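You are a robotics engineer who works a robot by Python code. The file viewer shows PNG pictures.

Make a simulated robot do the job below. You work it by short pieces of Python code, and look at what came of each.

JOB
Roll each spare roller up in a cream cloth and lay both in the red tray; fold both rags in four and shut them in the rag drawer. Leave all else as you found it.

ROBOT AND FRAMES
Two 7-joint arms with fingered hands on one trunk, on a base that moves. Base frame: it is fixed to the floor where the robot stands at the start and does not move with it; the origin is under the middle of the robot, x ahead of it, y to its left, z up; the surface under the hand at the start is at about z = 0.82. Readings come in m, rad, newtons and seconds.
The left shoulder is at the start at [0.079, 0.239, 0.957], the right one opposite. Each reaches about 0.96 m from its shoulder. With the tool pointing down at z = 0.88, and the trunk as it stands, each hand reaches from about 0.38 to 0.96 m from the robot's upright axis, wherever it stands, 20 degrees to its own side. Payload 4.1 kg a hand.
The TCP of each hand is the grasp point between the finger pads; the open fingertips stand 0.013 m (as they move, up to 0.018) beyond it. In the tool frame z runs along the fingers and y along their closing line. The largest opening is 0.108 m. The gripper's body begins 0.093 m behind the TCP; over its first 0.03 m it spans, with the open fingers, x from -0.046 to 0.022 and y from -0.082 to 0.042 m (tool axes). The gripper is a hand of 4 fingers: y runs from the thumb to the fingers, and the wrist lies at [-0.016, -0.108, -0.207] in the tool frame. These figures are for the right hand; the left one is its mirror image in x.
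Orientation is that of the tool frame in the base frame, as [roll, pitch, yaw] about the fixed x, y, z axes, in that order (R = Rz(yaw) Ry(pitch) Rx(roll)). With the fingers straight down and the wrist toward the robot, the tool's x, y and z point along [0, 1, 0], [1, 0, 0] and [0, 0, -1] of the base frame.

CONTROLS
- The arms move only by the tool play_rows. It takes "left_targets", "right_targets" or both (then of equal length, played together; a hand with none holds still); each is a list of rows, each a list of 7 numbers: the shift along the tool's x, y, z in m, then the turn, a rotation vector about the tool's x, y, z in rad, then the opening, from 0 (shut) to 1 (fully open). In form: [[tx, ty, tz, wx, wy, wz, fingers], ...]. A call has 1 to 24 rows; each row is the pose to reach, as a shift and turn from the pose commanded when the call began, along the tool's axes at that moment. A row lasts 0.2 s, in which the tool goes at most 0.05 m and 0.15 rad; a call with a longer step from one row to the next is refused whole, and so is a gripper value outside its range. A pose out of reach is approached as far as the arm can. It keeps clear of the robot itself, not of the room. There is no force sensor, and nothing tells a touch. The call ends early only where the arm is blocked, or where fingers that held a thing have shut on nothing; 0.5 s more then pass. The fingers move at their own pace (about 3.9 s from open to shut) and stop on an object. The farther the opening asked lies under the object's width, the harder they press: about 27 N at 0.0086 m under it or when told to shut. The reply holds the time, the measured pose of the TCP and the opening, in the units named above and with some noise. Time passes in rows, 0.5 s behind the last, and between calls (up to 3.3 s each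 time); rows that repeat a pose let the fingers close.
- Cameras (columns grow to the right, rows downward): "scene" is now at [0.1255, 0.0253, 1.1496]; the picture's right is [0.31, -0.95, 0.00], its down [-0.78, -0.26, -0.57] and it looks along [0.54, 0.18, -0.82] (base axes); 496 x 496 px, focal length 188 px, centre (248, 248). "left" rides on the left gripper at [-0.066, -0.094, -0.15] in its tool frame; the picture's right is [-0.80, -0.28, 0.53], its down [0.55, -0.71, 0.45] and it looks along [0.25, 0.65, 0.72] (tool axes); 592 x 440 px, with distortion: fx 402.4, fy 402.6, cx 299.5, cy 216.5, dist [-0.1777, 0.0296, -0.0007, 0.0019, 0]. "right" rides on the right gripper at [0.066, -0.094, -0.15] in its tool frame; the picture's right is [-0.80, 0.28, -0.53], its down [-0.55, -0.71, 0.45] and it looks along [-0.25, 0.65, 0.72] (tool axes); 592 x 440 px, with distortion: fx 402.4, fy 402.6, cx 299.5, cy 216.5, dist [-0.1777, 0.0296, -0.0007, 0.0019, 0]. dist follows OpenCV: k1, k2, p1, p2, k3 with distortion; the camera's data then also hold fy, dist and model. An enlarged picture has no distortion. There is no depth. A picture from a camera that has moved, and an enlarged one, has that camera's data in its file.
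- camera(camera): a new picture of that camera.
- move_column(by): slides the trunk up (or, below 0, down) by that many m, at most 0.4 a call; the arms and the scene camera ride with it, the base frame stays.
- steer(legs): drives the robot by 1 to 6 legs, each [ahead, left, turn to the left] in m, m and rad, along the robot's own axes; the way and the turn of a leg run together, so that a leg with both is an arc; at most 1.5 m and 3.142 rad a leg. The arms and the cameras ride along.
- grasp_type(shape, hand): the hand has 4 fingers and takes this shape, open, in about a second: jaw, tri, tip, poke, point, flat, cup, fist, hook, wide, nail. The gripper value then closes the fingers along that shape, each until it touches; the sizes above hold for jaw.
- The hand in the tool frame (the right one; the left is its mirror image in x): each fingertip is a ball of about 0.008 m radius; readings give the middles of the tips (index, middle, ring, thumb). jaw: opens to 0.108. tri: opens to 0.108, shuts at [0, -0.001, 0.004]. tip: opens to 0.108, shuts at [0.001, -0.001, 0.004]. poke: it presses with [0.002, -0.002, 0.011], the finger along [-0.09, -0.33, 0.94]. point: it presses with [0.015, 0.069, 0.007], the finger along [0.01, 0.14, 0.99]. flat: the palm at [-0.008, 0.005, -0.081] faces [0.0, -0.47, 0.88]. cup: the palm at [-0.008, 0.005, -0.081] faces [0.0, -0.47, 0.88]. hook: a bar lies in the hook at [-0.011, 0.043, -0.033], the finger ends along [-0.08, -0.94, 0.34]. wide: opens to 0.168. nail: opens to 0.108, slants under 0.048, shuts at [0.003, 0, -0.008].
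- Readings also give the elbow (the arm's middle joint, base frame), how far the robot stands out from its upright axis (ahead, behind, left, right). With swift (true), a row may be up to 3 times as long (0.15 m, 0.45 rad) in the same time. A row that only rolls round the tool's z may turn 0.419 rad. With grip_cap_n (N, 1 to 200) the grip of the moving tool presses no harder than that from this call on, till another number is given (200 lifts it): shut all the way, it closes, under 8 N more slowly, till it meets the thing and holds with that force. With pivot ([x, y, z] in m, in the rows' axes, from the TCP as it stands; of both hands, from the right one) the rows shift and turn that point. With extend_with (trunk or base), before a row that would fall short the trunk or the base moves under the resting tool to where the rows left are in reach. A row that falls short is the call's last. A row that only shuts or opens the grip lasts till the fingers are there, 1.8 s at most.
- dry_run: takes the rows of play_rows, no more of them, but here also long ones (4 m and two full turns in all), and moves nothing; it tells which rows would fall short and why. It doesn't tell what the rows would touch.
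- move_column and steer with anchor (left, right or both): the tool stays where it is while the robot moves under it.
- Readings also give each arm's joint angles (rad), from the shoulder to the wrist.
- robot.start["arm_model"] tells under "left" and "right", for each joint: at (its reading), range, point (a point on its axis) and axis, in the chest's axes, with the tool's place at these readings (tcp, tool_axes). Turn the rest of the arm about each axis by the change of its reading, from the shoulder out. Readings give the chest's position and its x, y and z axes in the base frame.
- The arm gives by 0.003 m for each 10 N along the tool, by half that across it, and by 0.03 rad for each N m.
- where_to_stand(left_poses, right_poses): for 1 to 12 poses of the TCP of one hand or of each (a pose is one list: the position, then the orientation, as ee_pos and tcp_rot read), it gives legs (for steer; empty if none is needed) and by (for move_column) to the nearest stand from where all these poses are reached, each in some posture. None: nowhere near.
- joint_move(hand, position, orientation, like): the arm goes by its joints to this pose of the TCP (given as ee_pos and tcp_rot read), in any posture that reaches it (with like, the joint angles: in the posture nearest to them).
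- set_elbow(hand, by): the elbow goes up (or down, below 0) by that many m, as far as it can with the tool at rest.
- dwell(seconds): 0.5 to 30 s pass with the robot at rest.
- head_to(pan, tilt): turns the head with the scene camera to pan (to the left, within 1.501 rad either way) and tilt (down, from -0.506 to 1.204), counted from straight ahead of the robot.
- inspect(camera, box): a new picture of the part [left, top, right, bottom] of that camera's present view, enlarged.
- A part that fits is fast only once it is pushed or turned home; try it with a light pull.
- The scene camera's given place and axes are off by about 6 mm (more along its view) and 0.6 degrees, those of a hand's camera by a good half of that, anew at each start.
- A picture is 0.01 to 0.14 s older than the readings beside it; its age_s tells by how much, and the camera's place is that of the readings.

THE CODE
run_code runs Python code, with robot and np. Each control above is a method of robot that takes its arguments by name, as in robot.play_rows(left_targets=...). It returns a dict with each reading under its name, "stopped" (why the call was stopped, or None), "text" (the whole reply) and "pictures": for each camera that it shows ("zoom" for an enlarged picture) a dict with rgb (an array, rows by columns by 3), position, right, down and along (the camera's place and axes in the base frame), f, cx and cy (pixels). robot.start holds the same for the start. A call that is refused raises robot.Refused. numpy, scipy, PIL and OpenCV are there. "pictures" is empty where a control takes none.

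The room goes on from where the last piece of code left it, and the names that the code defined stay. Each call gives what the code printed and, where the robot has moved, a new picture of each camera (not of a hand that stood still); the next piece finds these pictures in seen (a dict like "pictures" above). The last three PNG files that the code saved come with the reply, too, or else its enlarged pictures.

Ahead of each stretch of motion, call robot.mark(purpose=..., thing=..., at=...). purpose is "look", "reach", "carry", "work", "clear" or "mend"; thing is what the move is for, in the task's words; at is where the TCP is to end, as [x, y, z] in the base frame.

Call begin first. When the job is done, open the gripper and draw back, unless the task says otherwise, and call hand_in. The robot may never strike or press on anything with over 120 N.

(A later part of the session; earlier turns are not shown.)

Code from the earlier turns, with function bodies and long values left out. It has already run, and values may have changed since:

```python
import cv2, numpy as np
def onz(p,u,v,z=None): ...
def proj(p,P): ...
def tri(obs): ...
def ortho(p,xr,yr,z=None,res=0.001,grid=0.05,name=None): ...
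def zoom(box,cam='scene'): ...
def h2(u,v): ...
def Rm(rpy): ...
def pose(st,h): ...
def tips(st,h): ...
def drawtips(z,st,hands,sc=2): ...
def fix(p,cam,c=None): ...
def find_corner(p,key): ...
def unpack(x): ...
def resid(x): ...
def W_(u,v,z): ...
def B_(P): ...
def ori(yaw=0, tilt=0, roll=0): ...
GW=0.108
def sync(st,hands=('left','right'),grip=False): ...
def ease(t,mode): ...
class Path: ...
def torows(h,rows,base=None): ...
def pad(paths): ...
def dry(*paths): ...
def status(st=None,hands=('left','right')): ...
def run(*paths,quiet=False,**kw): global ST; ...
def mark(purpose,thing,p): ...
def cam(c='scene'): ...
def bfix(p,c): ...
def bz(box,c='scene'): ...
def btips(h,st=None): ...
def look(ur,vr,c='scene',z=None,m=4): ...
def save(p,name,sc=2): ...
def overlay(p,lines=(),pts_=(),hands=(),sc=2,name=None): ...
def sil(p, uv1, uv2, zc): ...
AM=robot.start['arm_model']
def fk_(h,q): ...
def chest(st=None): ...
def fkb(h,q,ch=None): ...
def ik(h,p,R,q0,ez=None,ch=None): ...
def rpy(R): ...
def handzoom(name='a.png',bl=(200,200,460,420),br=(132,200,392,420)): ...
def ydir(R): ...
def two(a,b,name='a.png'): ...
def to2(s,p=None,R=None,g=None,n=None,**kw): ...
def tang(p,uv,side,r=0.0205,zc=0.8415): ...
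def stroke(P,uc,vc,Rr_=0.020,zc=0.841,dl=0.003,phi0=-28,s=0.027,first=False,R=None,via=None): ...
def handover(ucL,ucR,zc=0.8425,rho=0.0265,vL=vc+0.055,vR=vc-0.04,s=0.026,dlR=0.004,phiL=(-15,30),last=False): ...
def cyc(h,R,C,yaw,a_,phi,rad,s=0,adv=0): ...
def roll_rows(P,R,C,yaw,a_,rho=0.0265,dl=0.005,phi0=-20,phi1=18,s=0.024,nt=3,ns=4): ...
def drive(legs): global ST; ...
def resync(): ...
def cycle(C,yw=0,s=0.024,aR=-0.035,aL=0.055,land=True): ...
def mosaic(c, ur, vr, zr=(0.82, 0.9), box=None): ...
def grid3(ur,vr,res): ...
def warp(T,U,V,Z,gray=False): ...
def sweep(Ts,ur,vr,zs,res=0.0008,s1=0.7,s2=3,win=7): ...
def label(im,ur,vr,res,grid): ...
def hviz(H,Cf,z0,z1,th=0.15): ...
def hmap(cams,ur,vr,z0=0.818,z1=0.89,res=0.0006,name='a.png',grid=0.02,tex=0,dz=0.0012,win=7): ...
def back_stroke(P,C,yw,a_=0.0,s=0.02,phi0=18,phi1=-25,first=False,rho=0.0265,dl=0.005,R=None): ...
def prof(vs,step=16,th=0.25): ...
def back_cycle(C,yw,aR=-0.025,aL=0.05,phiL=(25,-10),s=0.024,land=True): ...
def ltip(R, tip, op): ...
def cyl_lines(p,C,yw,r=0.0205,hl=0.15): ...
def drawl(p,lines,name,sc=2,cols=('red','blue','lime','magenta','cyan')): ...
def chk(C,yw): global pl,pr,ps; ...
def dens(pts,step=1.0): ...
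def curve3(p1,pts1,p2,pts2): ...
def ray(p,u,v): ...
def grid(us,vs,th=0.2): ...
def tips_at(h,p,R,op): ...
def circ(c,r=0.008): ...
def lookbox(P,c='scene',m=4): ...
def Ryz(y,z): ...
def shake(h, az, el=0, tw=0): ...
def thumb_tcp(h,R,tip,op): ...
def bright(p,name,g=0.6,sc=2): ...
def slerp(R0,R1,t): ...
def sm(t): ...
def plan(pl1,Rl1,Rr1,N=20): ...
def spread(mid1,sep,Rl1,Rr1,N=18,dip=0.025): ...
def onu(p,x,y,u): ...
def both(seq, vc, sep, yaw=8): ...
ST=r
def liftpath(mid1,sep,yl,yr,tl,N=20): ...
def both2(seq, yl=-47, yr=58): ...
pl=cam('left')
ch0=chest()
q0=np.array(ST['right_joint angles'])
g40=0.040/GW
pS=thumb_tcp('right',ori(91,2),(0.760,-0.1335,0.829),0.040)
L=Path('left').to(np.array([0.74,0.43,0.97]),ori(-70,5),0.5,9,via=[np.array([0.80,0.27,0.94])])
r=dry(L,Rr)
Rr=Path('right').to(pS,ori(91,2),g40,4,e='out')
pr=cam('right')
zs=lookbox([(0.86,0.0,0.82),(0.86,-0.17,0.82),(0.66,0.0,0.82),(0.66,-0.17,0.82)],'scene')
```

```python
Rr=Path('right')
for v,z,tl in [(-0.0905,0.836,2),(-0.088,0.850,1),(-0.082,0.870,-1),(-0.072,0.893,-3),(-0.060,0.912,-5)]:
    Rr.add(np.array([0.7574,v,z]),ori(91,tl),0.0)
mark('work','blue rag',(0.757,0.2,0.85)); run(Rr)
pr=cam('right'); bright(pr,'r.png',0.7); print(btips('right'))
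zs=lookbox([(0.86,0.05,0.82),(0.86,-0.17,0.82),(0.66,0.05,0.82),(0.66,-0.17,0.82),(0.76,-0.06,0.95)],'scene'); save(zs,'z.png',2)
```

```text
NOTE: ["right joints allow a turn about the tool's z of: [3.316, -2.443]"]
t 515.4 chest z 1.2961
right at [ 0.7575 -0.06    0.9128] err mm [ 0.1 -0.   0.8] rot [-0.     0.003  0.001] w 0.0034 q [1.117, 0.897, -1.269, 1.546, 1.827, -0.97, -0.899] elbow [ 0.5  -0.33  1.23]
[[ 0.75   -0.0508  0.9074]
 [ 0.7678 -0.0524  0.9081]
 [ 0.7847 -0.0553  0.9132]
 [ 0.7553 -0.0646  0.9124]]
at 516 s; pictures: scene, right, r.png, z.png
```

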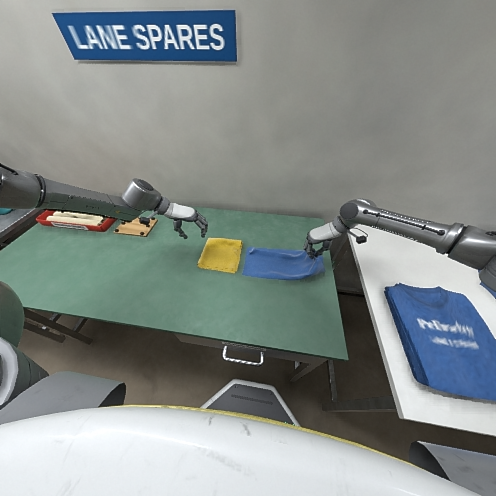

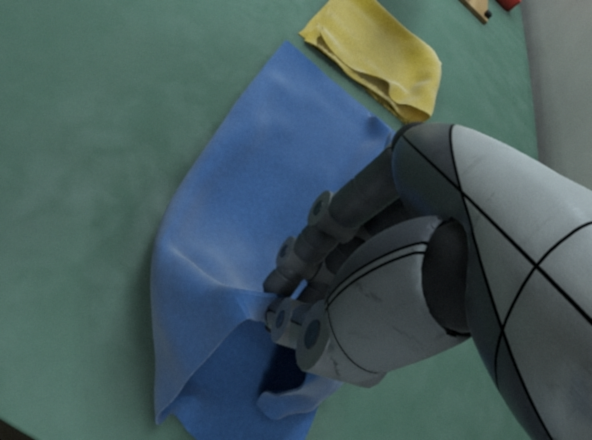

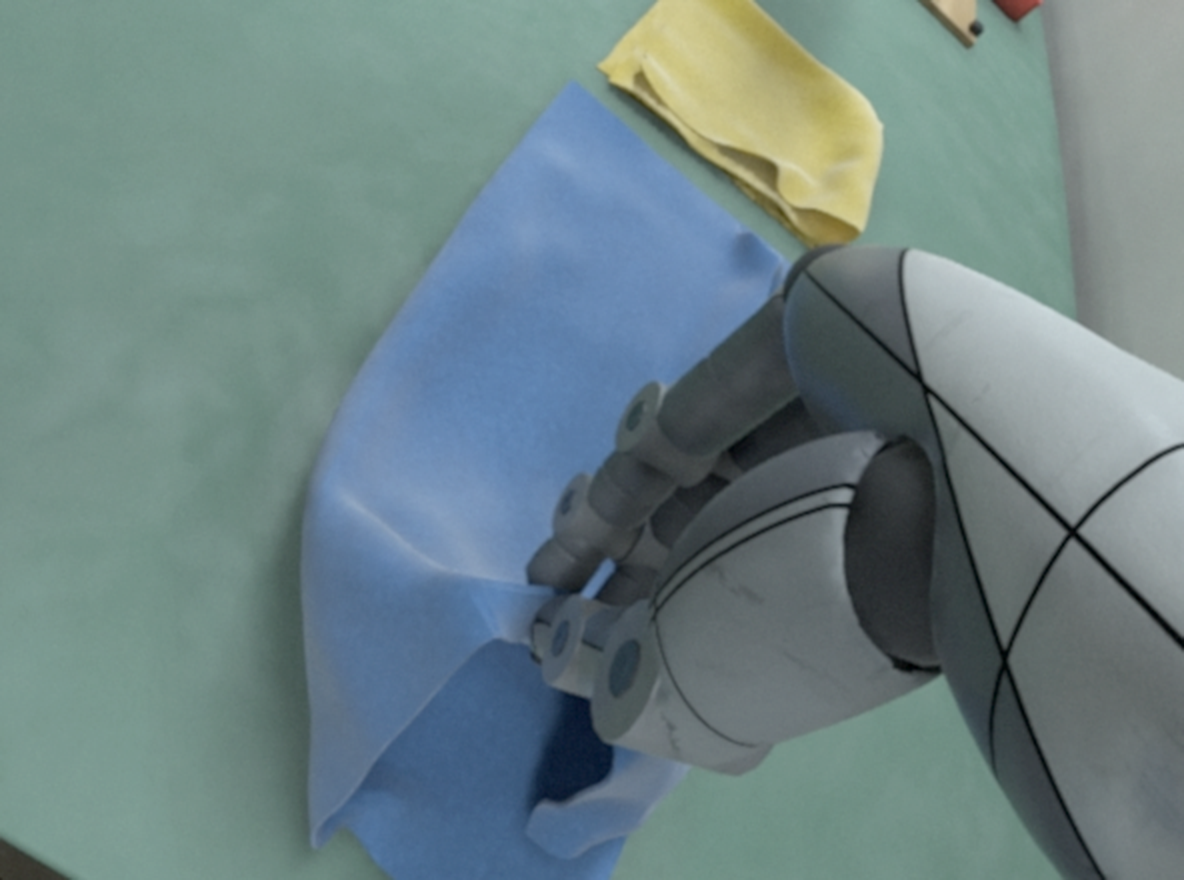

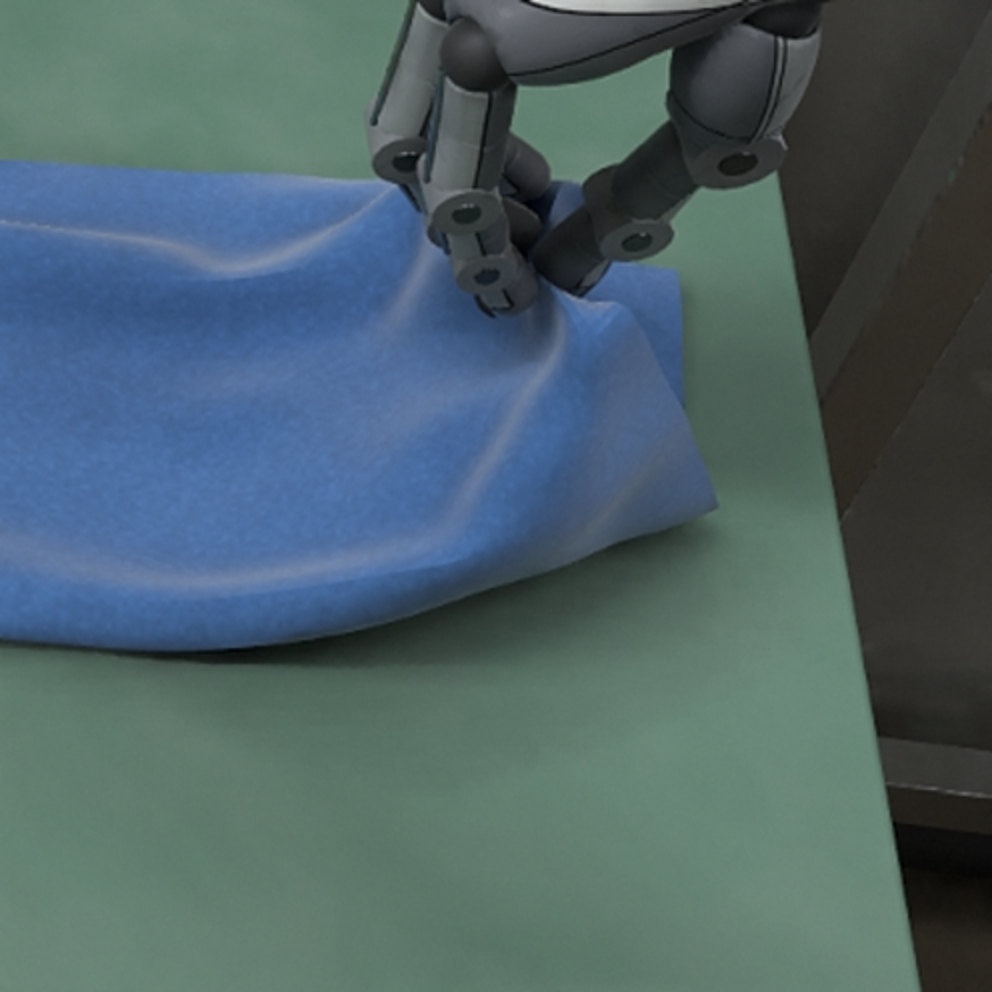

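```python
Rr=Path('right')
for v,z,tl,g in [(-0.070,0.900,-3,0),(-0.083,0.880,-1,0),(-0.093,0.860,1,0),(-0.098,0.846,2,0),(-0.098,0.840,2,0),(-0.098,0.840,2,0.08),(-0.098,0.841,2,0.17),(-0.098,0.843,2,0.26),(-0.098,0.847,2,0.34),(-0.097,0.852,2,0.39),(-0.096,0.855,2,0.39)]:
    Rr.add(np.array([0.7574,v,z]),ori(91,tl),g)
mark('mend','blue rag',Rr.rows[-1][0]); run(Rr)
pr=cam('right'); bright(pr,'r.png',0.7); print(btips('right'))
zs=lookbox([(0.88,0.05,0.82),(0.88,-0.17,0.82),(0.66,0.05,0.82),(0.66,-0.17,0.82)],'scene'); save(zs,'z.png',2)
```

```text
NOTE: ["right joints allow a turn about the tool's z of: [0.524, -2.094]"]
t 519.4 chest z 1.2977
right at [ 0.7581 -0.0966  0.8564] err mm [ 0.7 -0.6  1.4] rot [-0.    -0.002  0.003] w 0.0405 q [0.974, 0.873, -1.171, 1.368, 1.958, -0.972, -1.199] elbow [ 0.48 -0.34  1.19]
[[ 0.7488 -0.0669  0.8535]
 [ 0.7672 -0.0672  0.8529]
 [ 0.7862 -0.0667  0.8576]
 [ 0.7607 -0.1253  0.8526]]
at 519 s; pictures: scene, right, r.png, z.png
```

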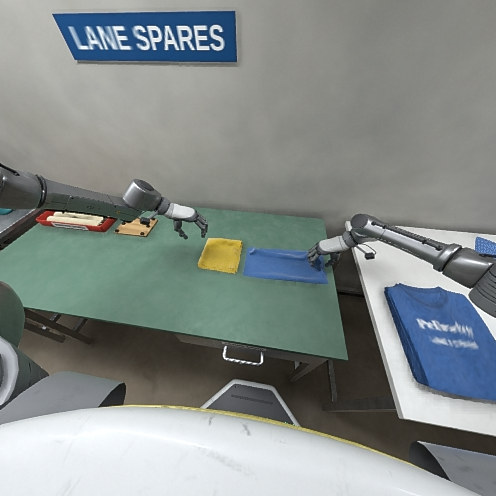

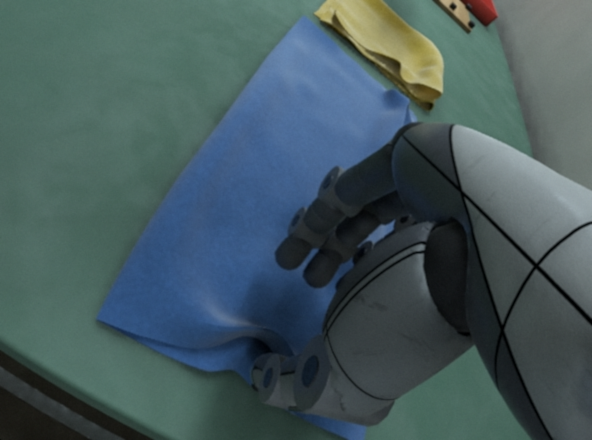

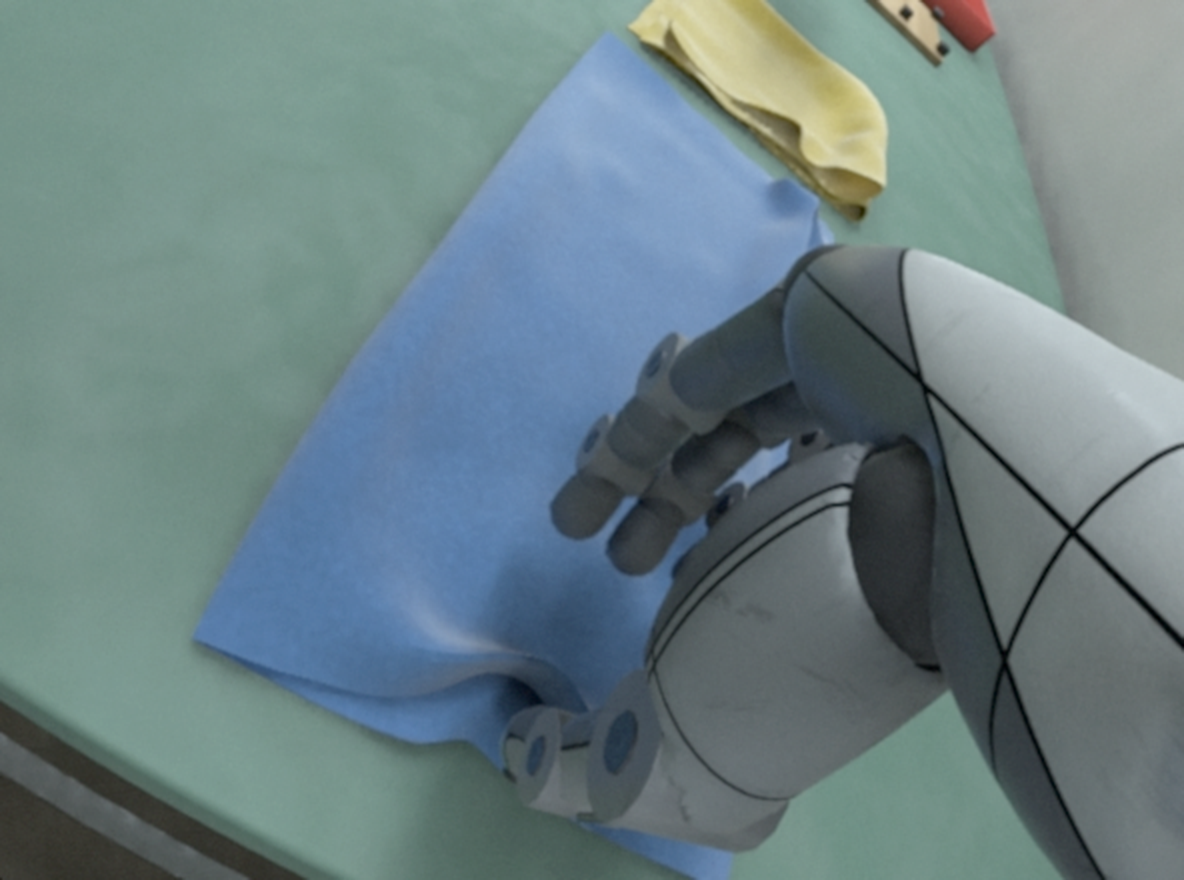

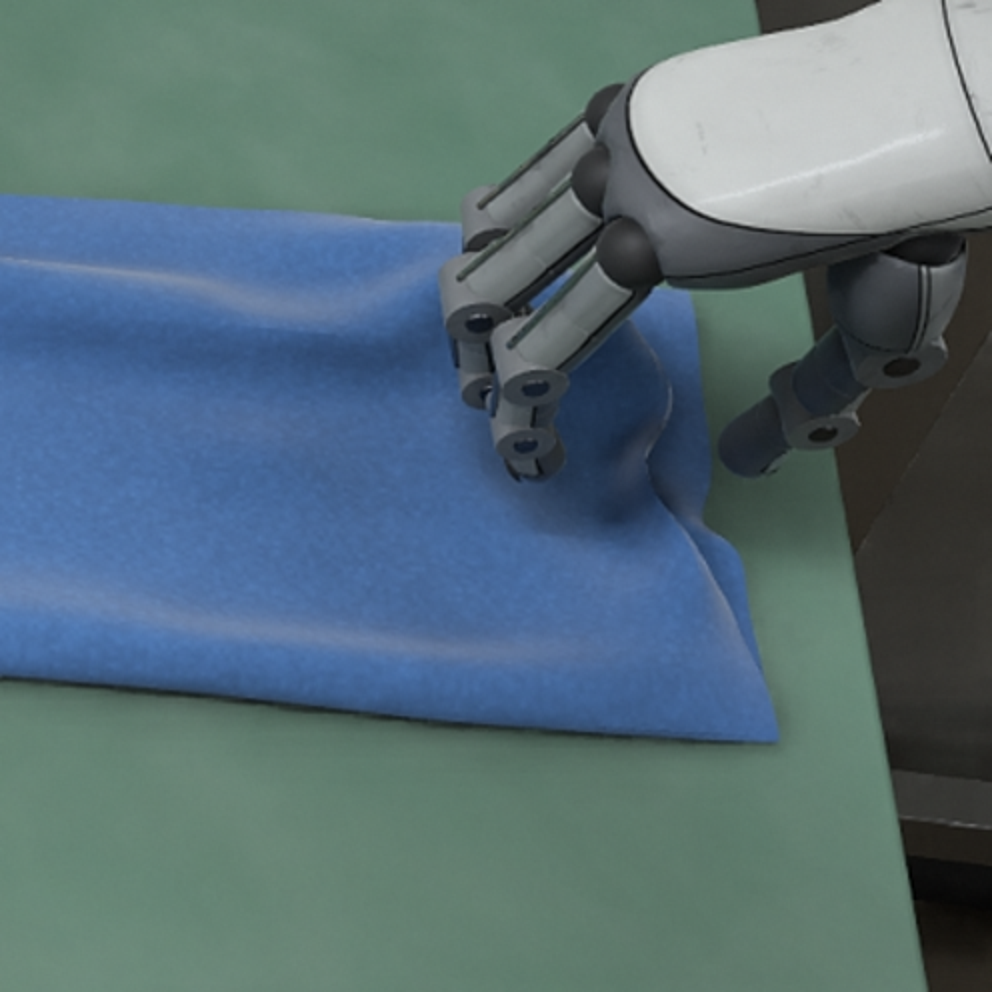

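```python
print('lower edge (scene)',[onz(zs,*h2(*q),0.823) for q in [(694,292),(705,420),(711,480),(703,520),(735,550),(750,625),(778,740)]])
print('lower edge (hand)',[onz(pr,*h2(*q),0.823) for q in [(195,638),(350,718),(420,744),(468,741),(503,775),(590,828),(690,876)]])
curve3(zs,[(668,385),(650,455),(660,500),(690,530),(720,590)],pr,[(290,677),(380,696),(450,685),(500,672),(540,690),(560,705)])
print('lower hump',tri([(zs,*h2(710,530)),(pr,*h2(462,740))]))
ortho(zs,(0.66,0.88),(-0.17,0.03),z=0.824,res=0.0003,grid=0.02,name='o.png')
```

```text
lower edge (scene) [array([ 0.8416, -0.1281,  0.823 ]), array([ 0.7937, -0.126 ,  0.823 ]), array([ 0.7725, -0.1253,  0.823 ]), array([ 0.7582, -0.1216,  0.823 ]), array([ 0.7492, -0.1292,  0.823 ]), array([ 0.7249, -0.1303,  0.823 ]), array([ 0.6895, -0.1333,  0.823 ])]
lower edge (hand) [array([ 0.6896, -0.1344,  0.823 ]), array([ 0.7282, -0.1319,  0.823 ]), array([ 0.7458, -0.1291,  0.823 ]), array([ 0.7565, -0.1227,  0.823 ]), array([ 0.7681, -0.126 ,  0.823 ]), array([ 0.7952, -0.1277,  0.823 ]), array([ 0.8286, -0.1274,  0.823 ])]
(668, 385) [ 0.7739 -0.109   0.848 ] 17.5
(650, 455) [ 0.7721 -0.1062  0.8315] 0.0
(660, 500) [ 0.7559 -0.107   0.8327] 0.1
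(690, 530) [ 0.7468 -0.114   0.8329] 0.1
(720, 590) [ 0.7338 -0.1229  0.8248] 0.1
lower hump (array([ 0.755 , -0.1232,  0.8229]), [5.9236466246344464e-05, 5.9236466246357054e-05])
at 519 s; pictures: o.png
```

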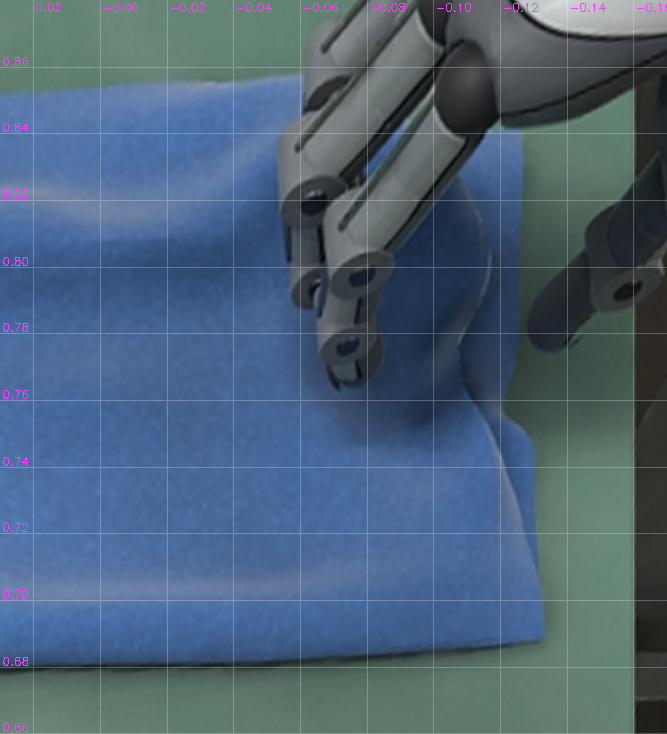

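```python
op=0.044
pS=thumb_tcp('right',ori(91,1),(0.7655,-0.1185,0.829),op); pS[2]=0.8295; print(pS)
Rr=Path('right').to(pS+[0,0,0.012],ori(91,1),op/GW,3,e='in').to(pS,ori(91,1),op/GW,3,e='out')
Rr.to(pS+[-0.002,0.019,0.0005],ori(91,1),0.0,13,e='lin').hold(3)
mark('mend','blue rag',pS); run(Rr,grip_cap_n=20)
pr=cam('right'); bright(pr,'r.png',0.7); print(btips('right'))
zs=lookbox([(0.86,0.0,0.82),(0.86,-0.17,0.82),(0.66,0.0,0.82),(0.66,-0.17,0.82)],'scene'); save(zs,'z.png',2)
```

```text
[ 0.7625 -0.0886  0.8295]
NOTE: ["right joints allow a turn about the tool's z of: [0.524, -2.094]"]
t 524.2 chest z 1.2978
right at [ 0.7608 -0.07    0.8329] err mm [ 0.3 -0.4  2.9] rot [0.002 0.    0.002] w 0.0078 q [0.969, 0.799, -1.189, 1.328, 1.904, -0.944, -1.168] elbow [ 0.49 -0.32  1.17]
[[ 0.7518 -0.0602  0.8299]
 [ 0.7706 -0.0593  0.8301]
 [ 0.7875 -0.0623  0.8314]
 [ 0.7589 -0.0735  0.8326]]
at 524 s; pictures: scene, right, r.png, z.png
```

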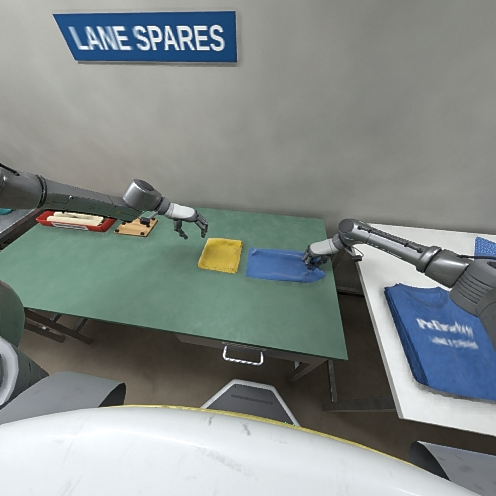

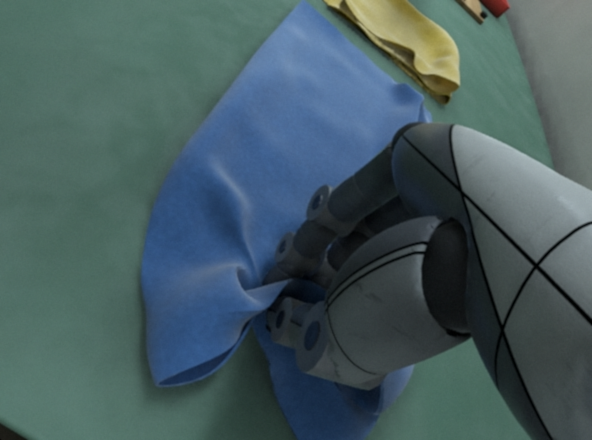

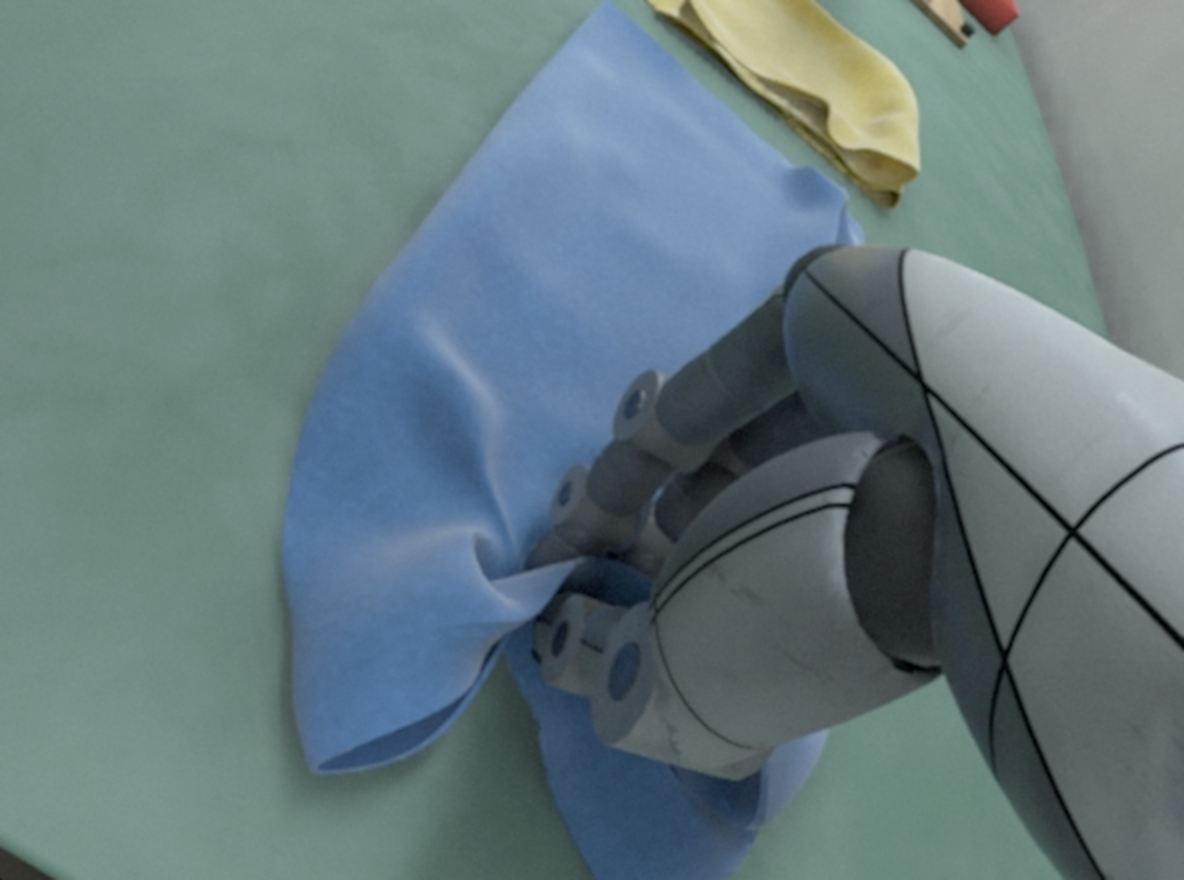

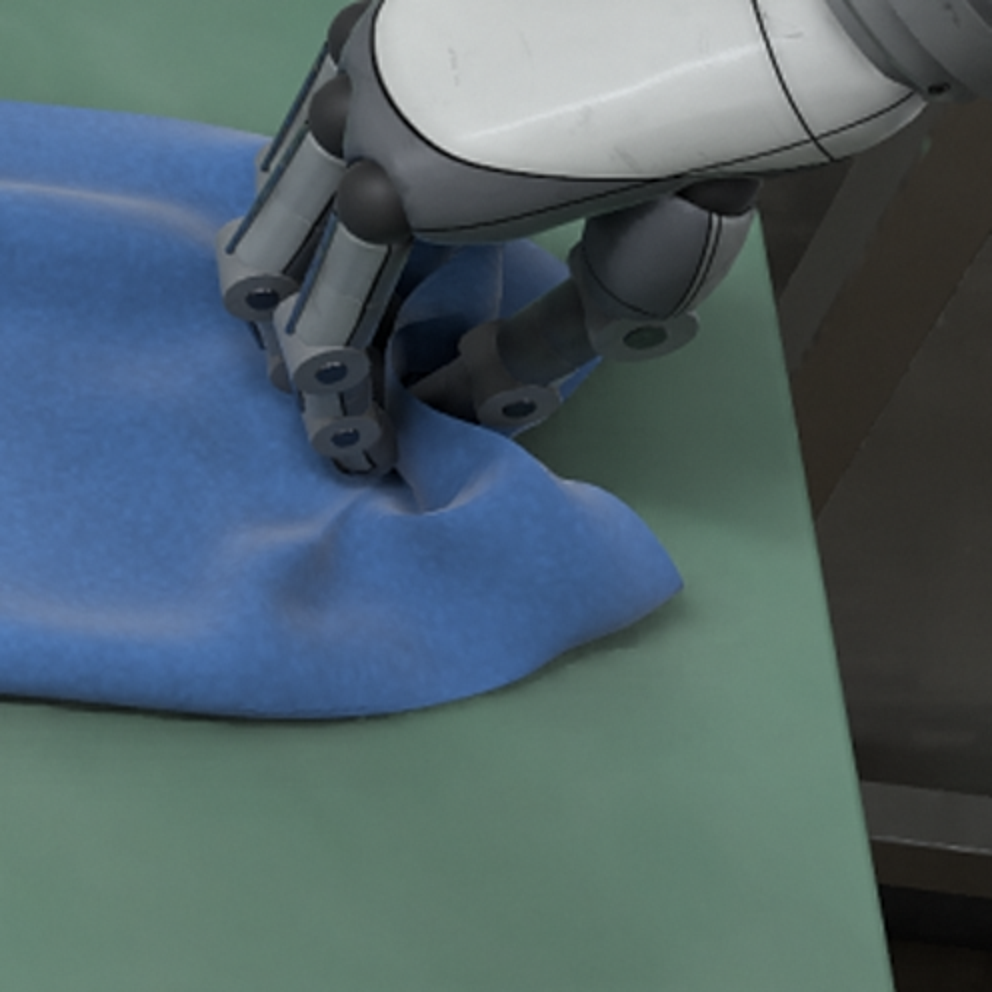

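```python
Rr=Path('right')
for v,z,tl in [(-0.0696,0.836,1),(-0.070,0.850,0),(-0.069,0.870,-2),(-0.064,0.892,-4),(-0.054,0.912,-6)]:
    Rr.add(np.array([0.7605,v,z]),ori(91,tl),0.0)
mark('work','blue rag',(0.757,0.2,0.85)); run(Rr)
pr=cam('right'); bright(pr,'r.png',0.7); print(btips('right'))
zs=lookbox([(0.86,0.05,0.82),(0.86,-0.17,0.82),(0.66,0.05,0.82),(0.66,-0.17,0.82),(0.76,-0.06,0.95)],'scene'); save(zs,'z.png',2)
```

```text
NOTE: ["right joints allow a turn about the tool's z of: [3.316, -2.443]"]
t 526.1 chest z 1.2973
right at [ 0.7606 -0.0547  0.913 ] err mm [ 0.1 -0.7  1. ] rot [ 0.     0.003 -0.   ] w 0.0048 q [1.122, 0.88, -1.269, 1.539, 1.801, -0.979, -0.874] elbow [ 0.5  -0.33  1.23]
[[ 0.7515 -0.0455  0.908 ]
 [ 0.7707 -0.0472  0.9085]
 [ 0.7873 -0.0487  0.9116]
 [ 0.7585 -0.0578  0.9117]]
at 526 s; pictures: scene, right, r.png, z.png
```

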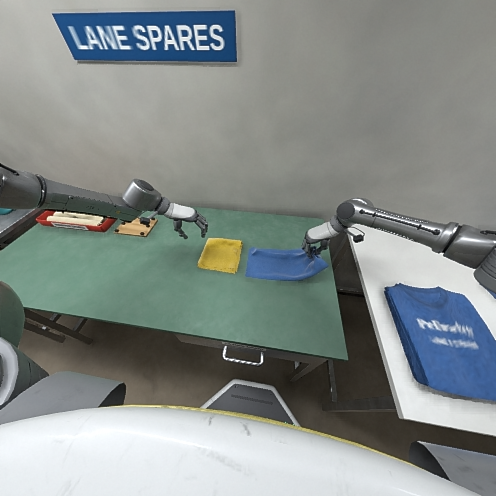

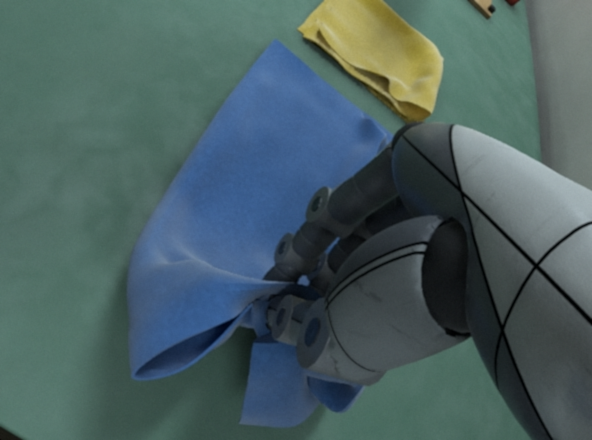

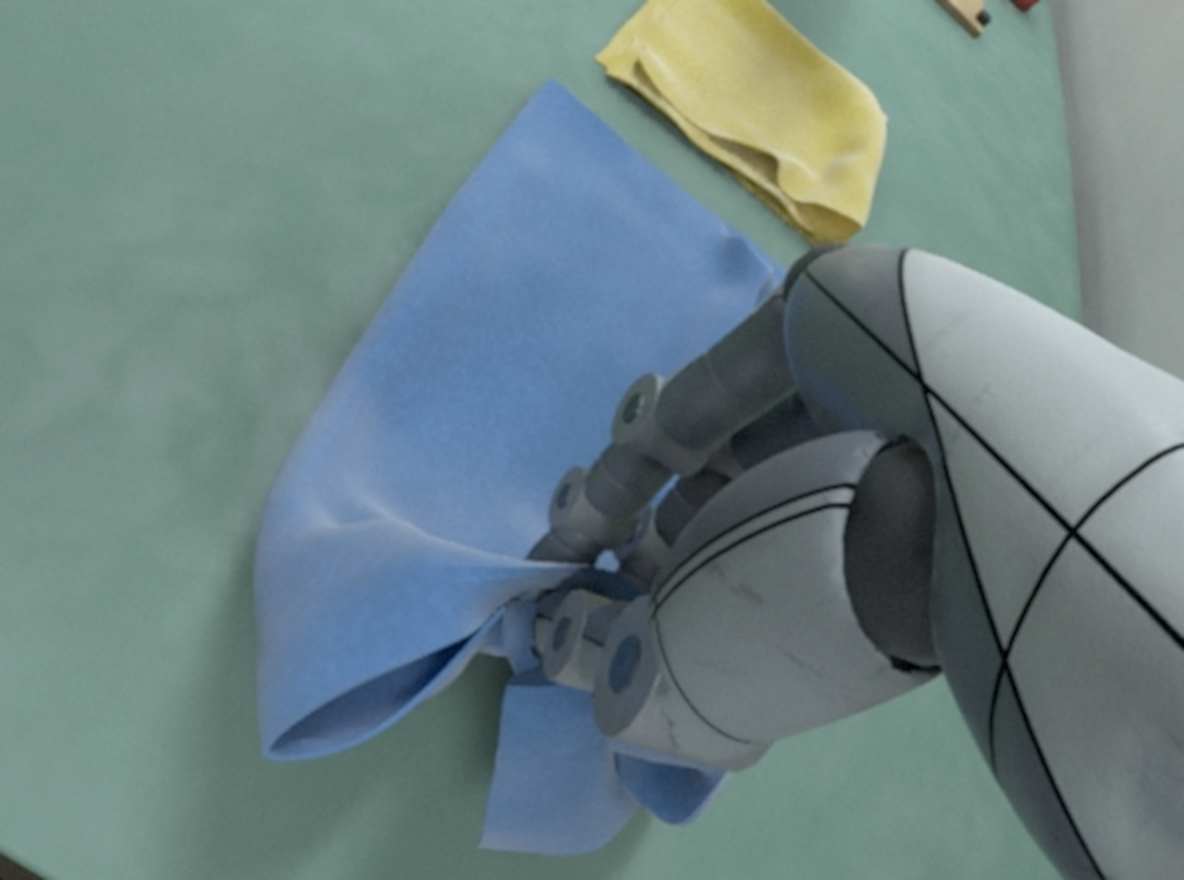

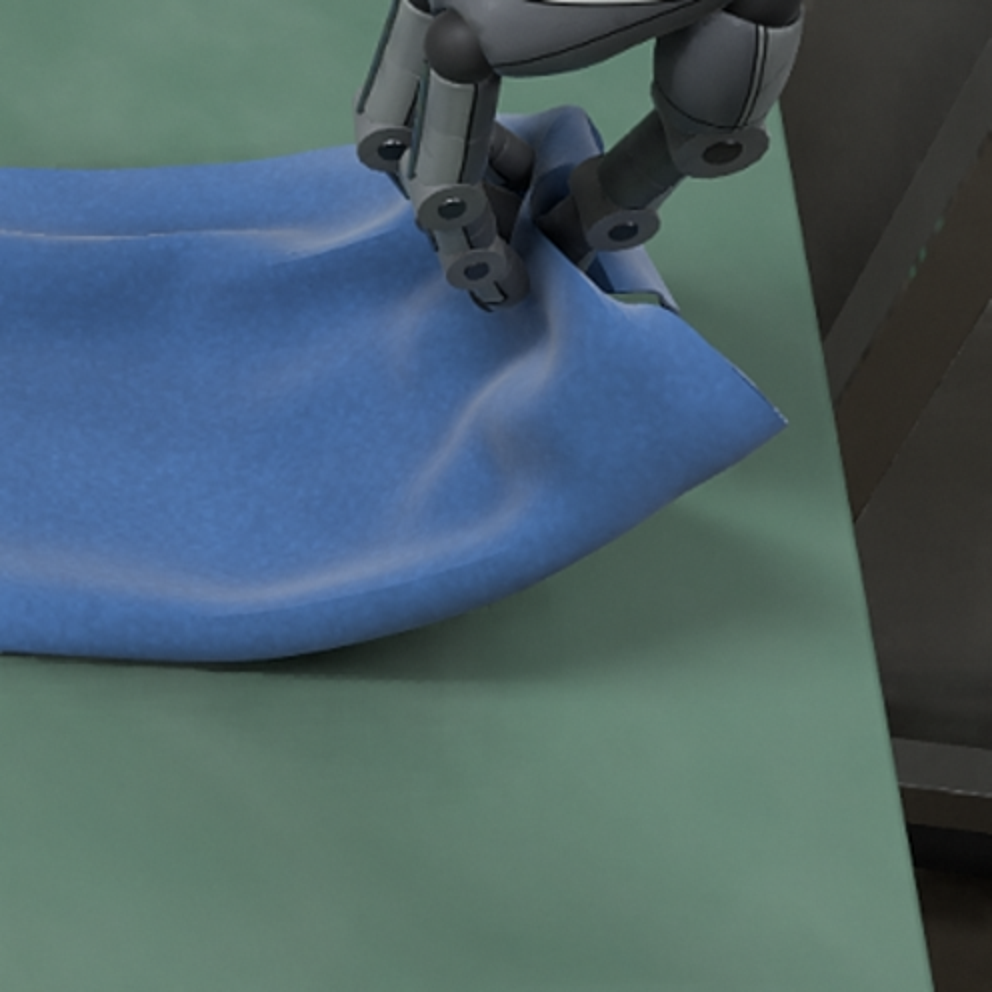

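```python
pl=cam('left'); zl=lookbox([(0.86,0.27,0.82),(0.86,-0.1,0.82),(0.66,0.27,0.82),(0.66,-0.1,0.82)],'left'); bright(zl,'l.png',0.7)
zs=lookbox([(0.9,0.27,0.82),(0.9,-0.17,0.82),(0.62,0.27,0.82),(0.62,-0.17,0.82)],'scene')
ortho(zs,(0.62,0.9),(-0.2,0.3),z=0.825,res=0.0005,name='o.png')
print(onz(pr,*h2(553,80),0.825))
```

```text
[0.6729 0.2178 0.825 ]
at 526 s; pictures: l.png, o.png
```

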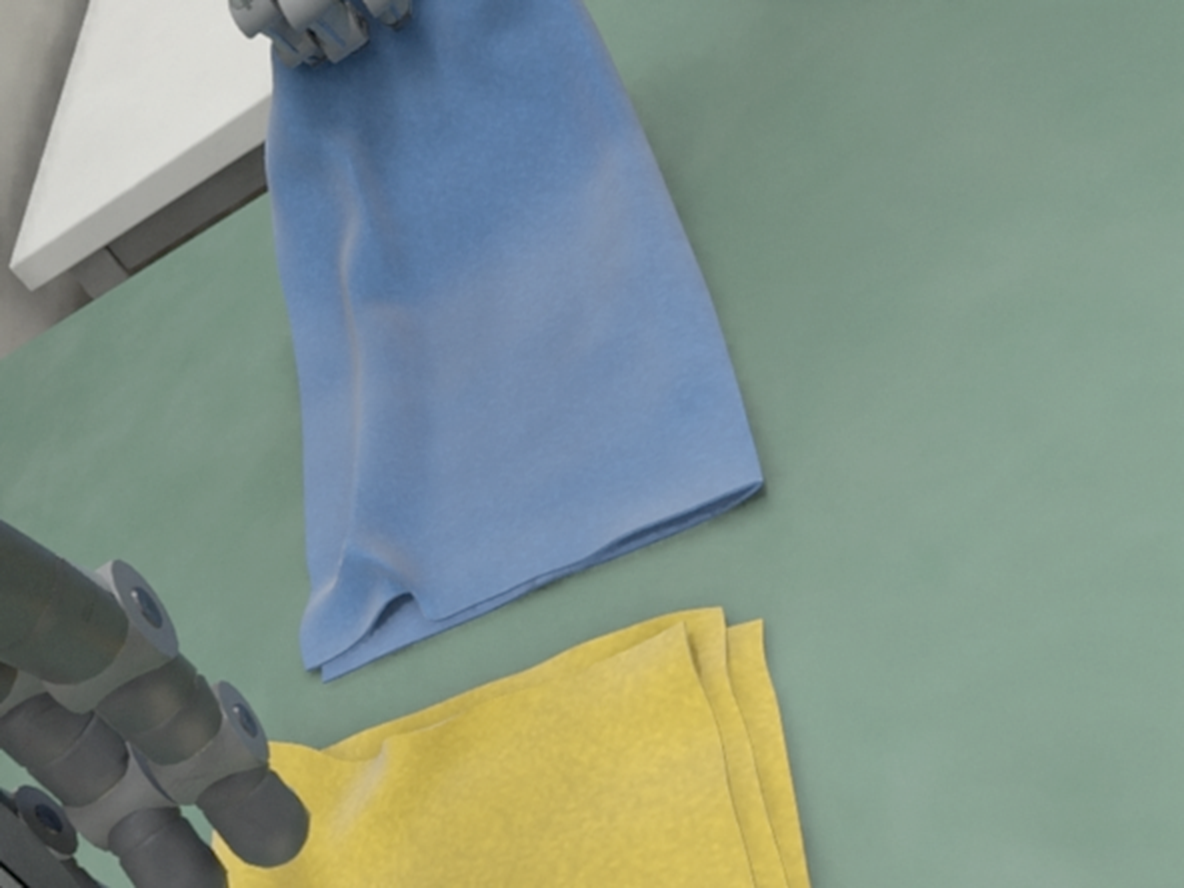

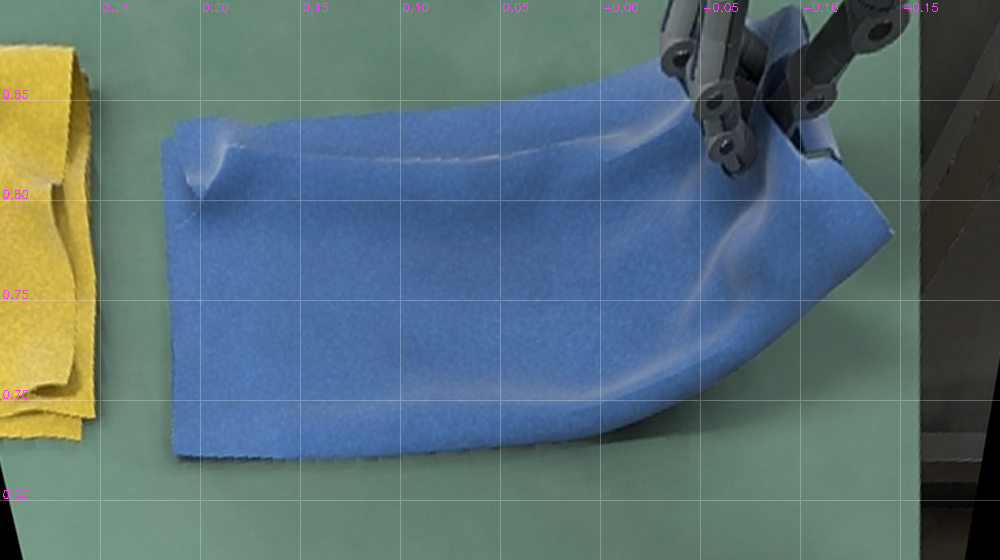

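```python
Rr=Path('right')
angs=[132,120,106,92,78,64,51,39,30,25]
for i,a in enumerate(angs):
    t=(i+1)/len(angs); a=np.radians(a); r=0.136-0.008*t
    Rr.add(np.array([0.7605-0.008*t,0.049+r*np.cos(a),0.829+r*np.sin(a)]),ori(91-2*t,-6-26*t),0.0)
print(Rr.rows[-1][0]); r=dry(Rr)
if r['text'].startswith('every'):
    mark('work','blue rag',Rr.rows[-1][0]); run(Rr)
    pr=cam('right'); bright(pr,'r.png',0.7); print(btips('right'))
    zl=lookbox([(0.86,0.27,0.82),(0.86,0.0,0.82),(0.66,0.27,0.82),(0.66,0.0,0.82),(0.75,0.17,0.92)],'left'); bright(zl,'l.png',0.7)
    zs=lookbox([(0.88,0.27,0.82),(0.88,0.0,0.82),(0.64,0.27,0.82),(0.64,0.0,0.82)],'scene'); save(zs,'z.png',2)
```

```text
[0.7525 0.165  0.8831]
10 rows; every row is in reach
right fingertips at the last pose, as now bent (base frame): [[0.753, 0.126, 0.875], [0.771, 0.123, 0.877], [0.788, 0.12, 0.88], [0.759, 0.116, 0.884]]
NOTE: ["right joints allow a turn about the tool's z of: [2.443, -0.524]"]
t 528.9 chest z 1.2962
right at [0.7529 0.1654 0.8839] err mm [0.4 0.4 0.8] rot [-0.003  0.001  0.003] w 0.0024 q [1.386, 0.246, -1.557, 1.196, 1.515, -1.159, -0.332] elbow [ 0.57 -0.08  1.23]
[[0.7431 0.1713 0.8749]
 [0.7629 0.1699 0.8764]
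 [0.7799 0.1695 0.8802]
 [0.7504 0.1633 0.8846]]
at 529 s; pictures: scene, right, r.png, l.png, z.png
```

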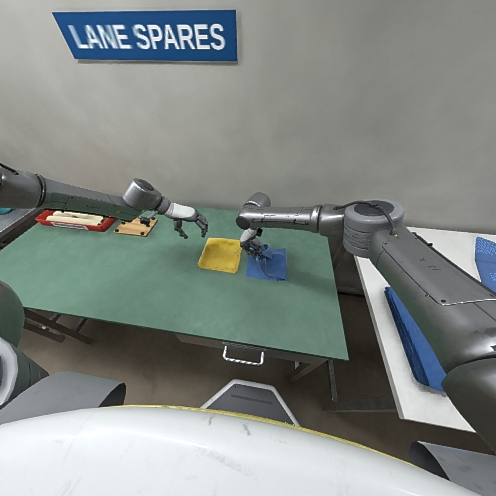

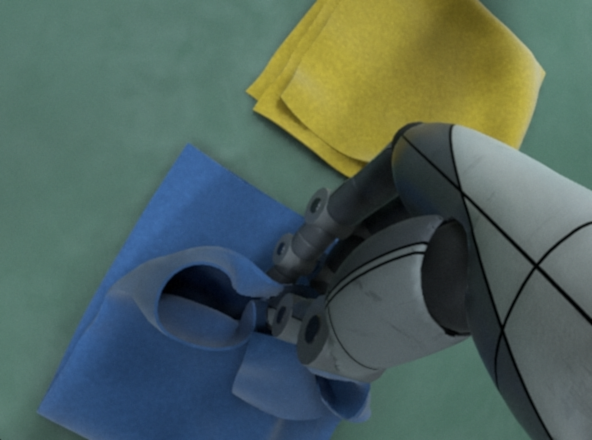

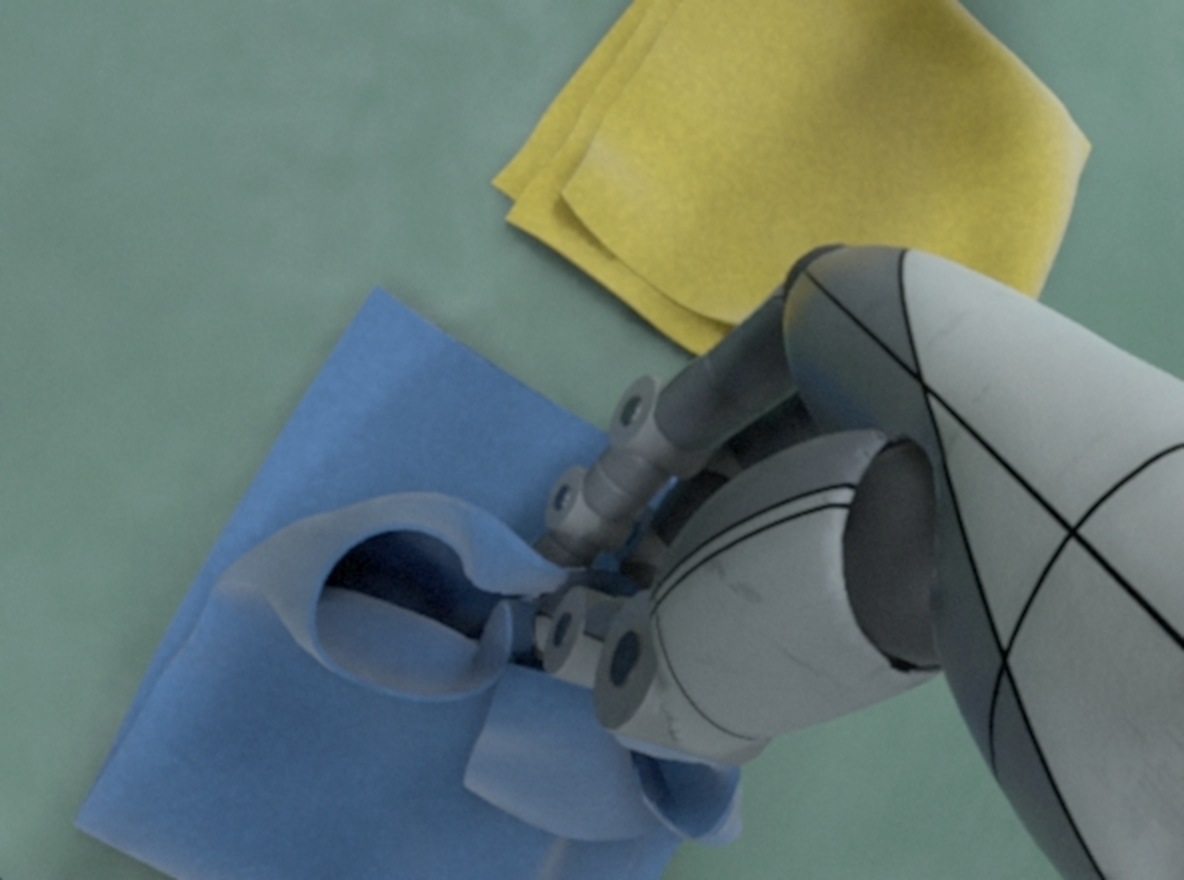

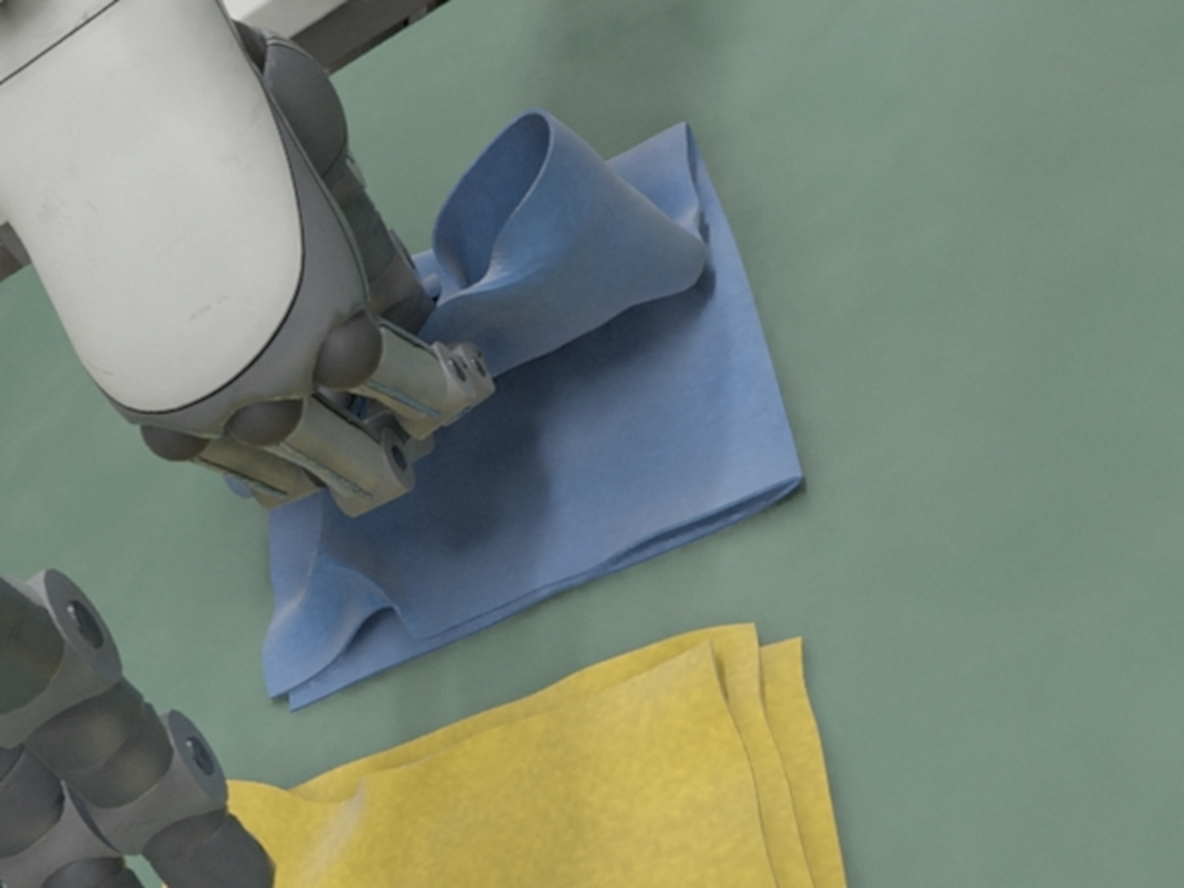

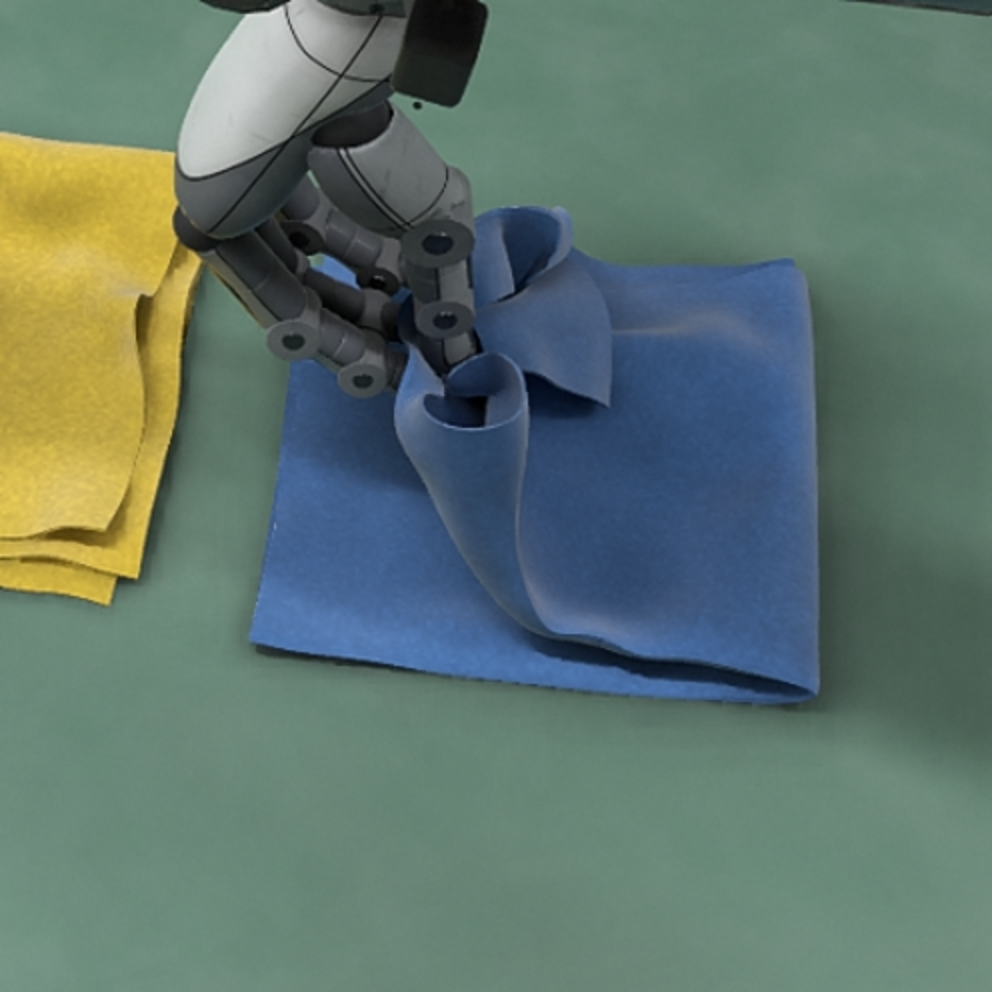

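```python
print('fold near',tri([(zs,*h2(817,694)),(pr,*h2(76,824)),(zl,*h2(686,124))]))
print('fold far',onz(zs,*h2(793,260),0.835))
print('lower near-left',tri([(zs,*h2(250,643)),(pr,*h2(378,288)),(zl,*h2(803,479))]))
print('lower far-left',onz(zl,*h2(292,711),0.823))
print('tube corner',tri([(zs,*h2(490,428)),(pr,*h2(318,640)),(zl,*h2(540,111))]))
print('tube knee',tri([(zs,*h2(535,630)),(pr,*h2(220,580)),(zl,*h2(706,255))]))
print('far outer corner',tri([(zs,*h2(609,407)),(pr,*h2(464,784))]))
print('far inner cone',tri([(zs,*h2(562,225)),(pr,*h2(700,838))]))
```

```text
fold near (array([0.6782, 0.0379, 0.8294]), [0.00047764066954941617, 0.0005869776239027804, 0.0006911687098453797])
fold far [0.8494 0.0499 0.835 ]
lower near-left (array([0.6721, 0.2129, 0.8259]), [0.00022173819623798923, 0.0002059295136032049, 0.00015476300675836867])
lower far-left [0.8314 0.2221 0.823 ]
tube corner (array([0.7006, 0.1428, 0.915 ]), [0.003565160695215641, 0.0036114612817427596, 0.0004931740206421648])
tube knee (array([0.6801, 0.1247, 0.8407]), [0.0010394350231138492, 0.0014560335119833685, 0.0006010762149994889])
far outer corner (array([0.7614, 0.1095, 0.8522]), [0.00017426104007049251, 0.00017426104007066601])
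far inner cone (array([0.8146, 0.1308, 0.8788]), [0.0007426032839400185, 0.0007426032839399402])
at 529 s; pictures: none, as the robot has not moved
```

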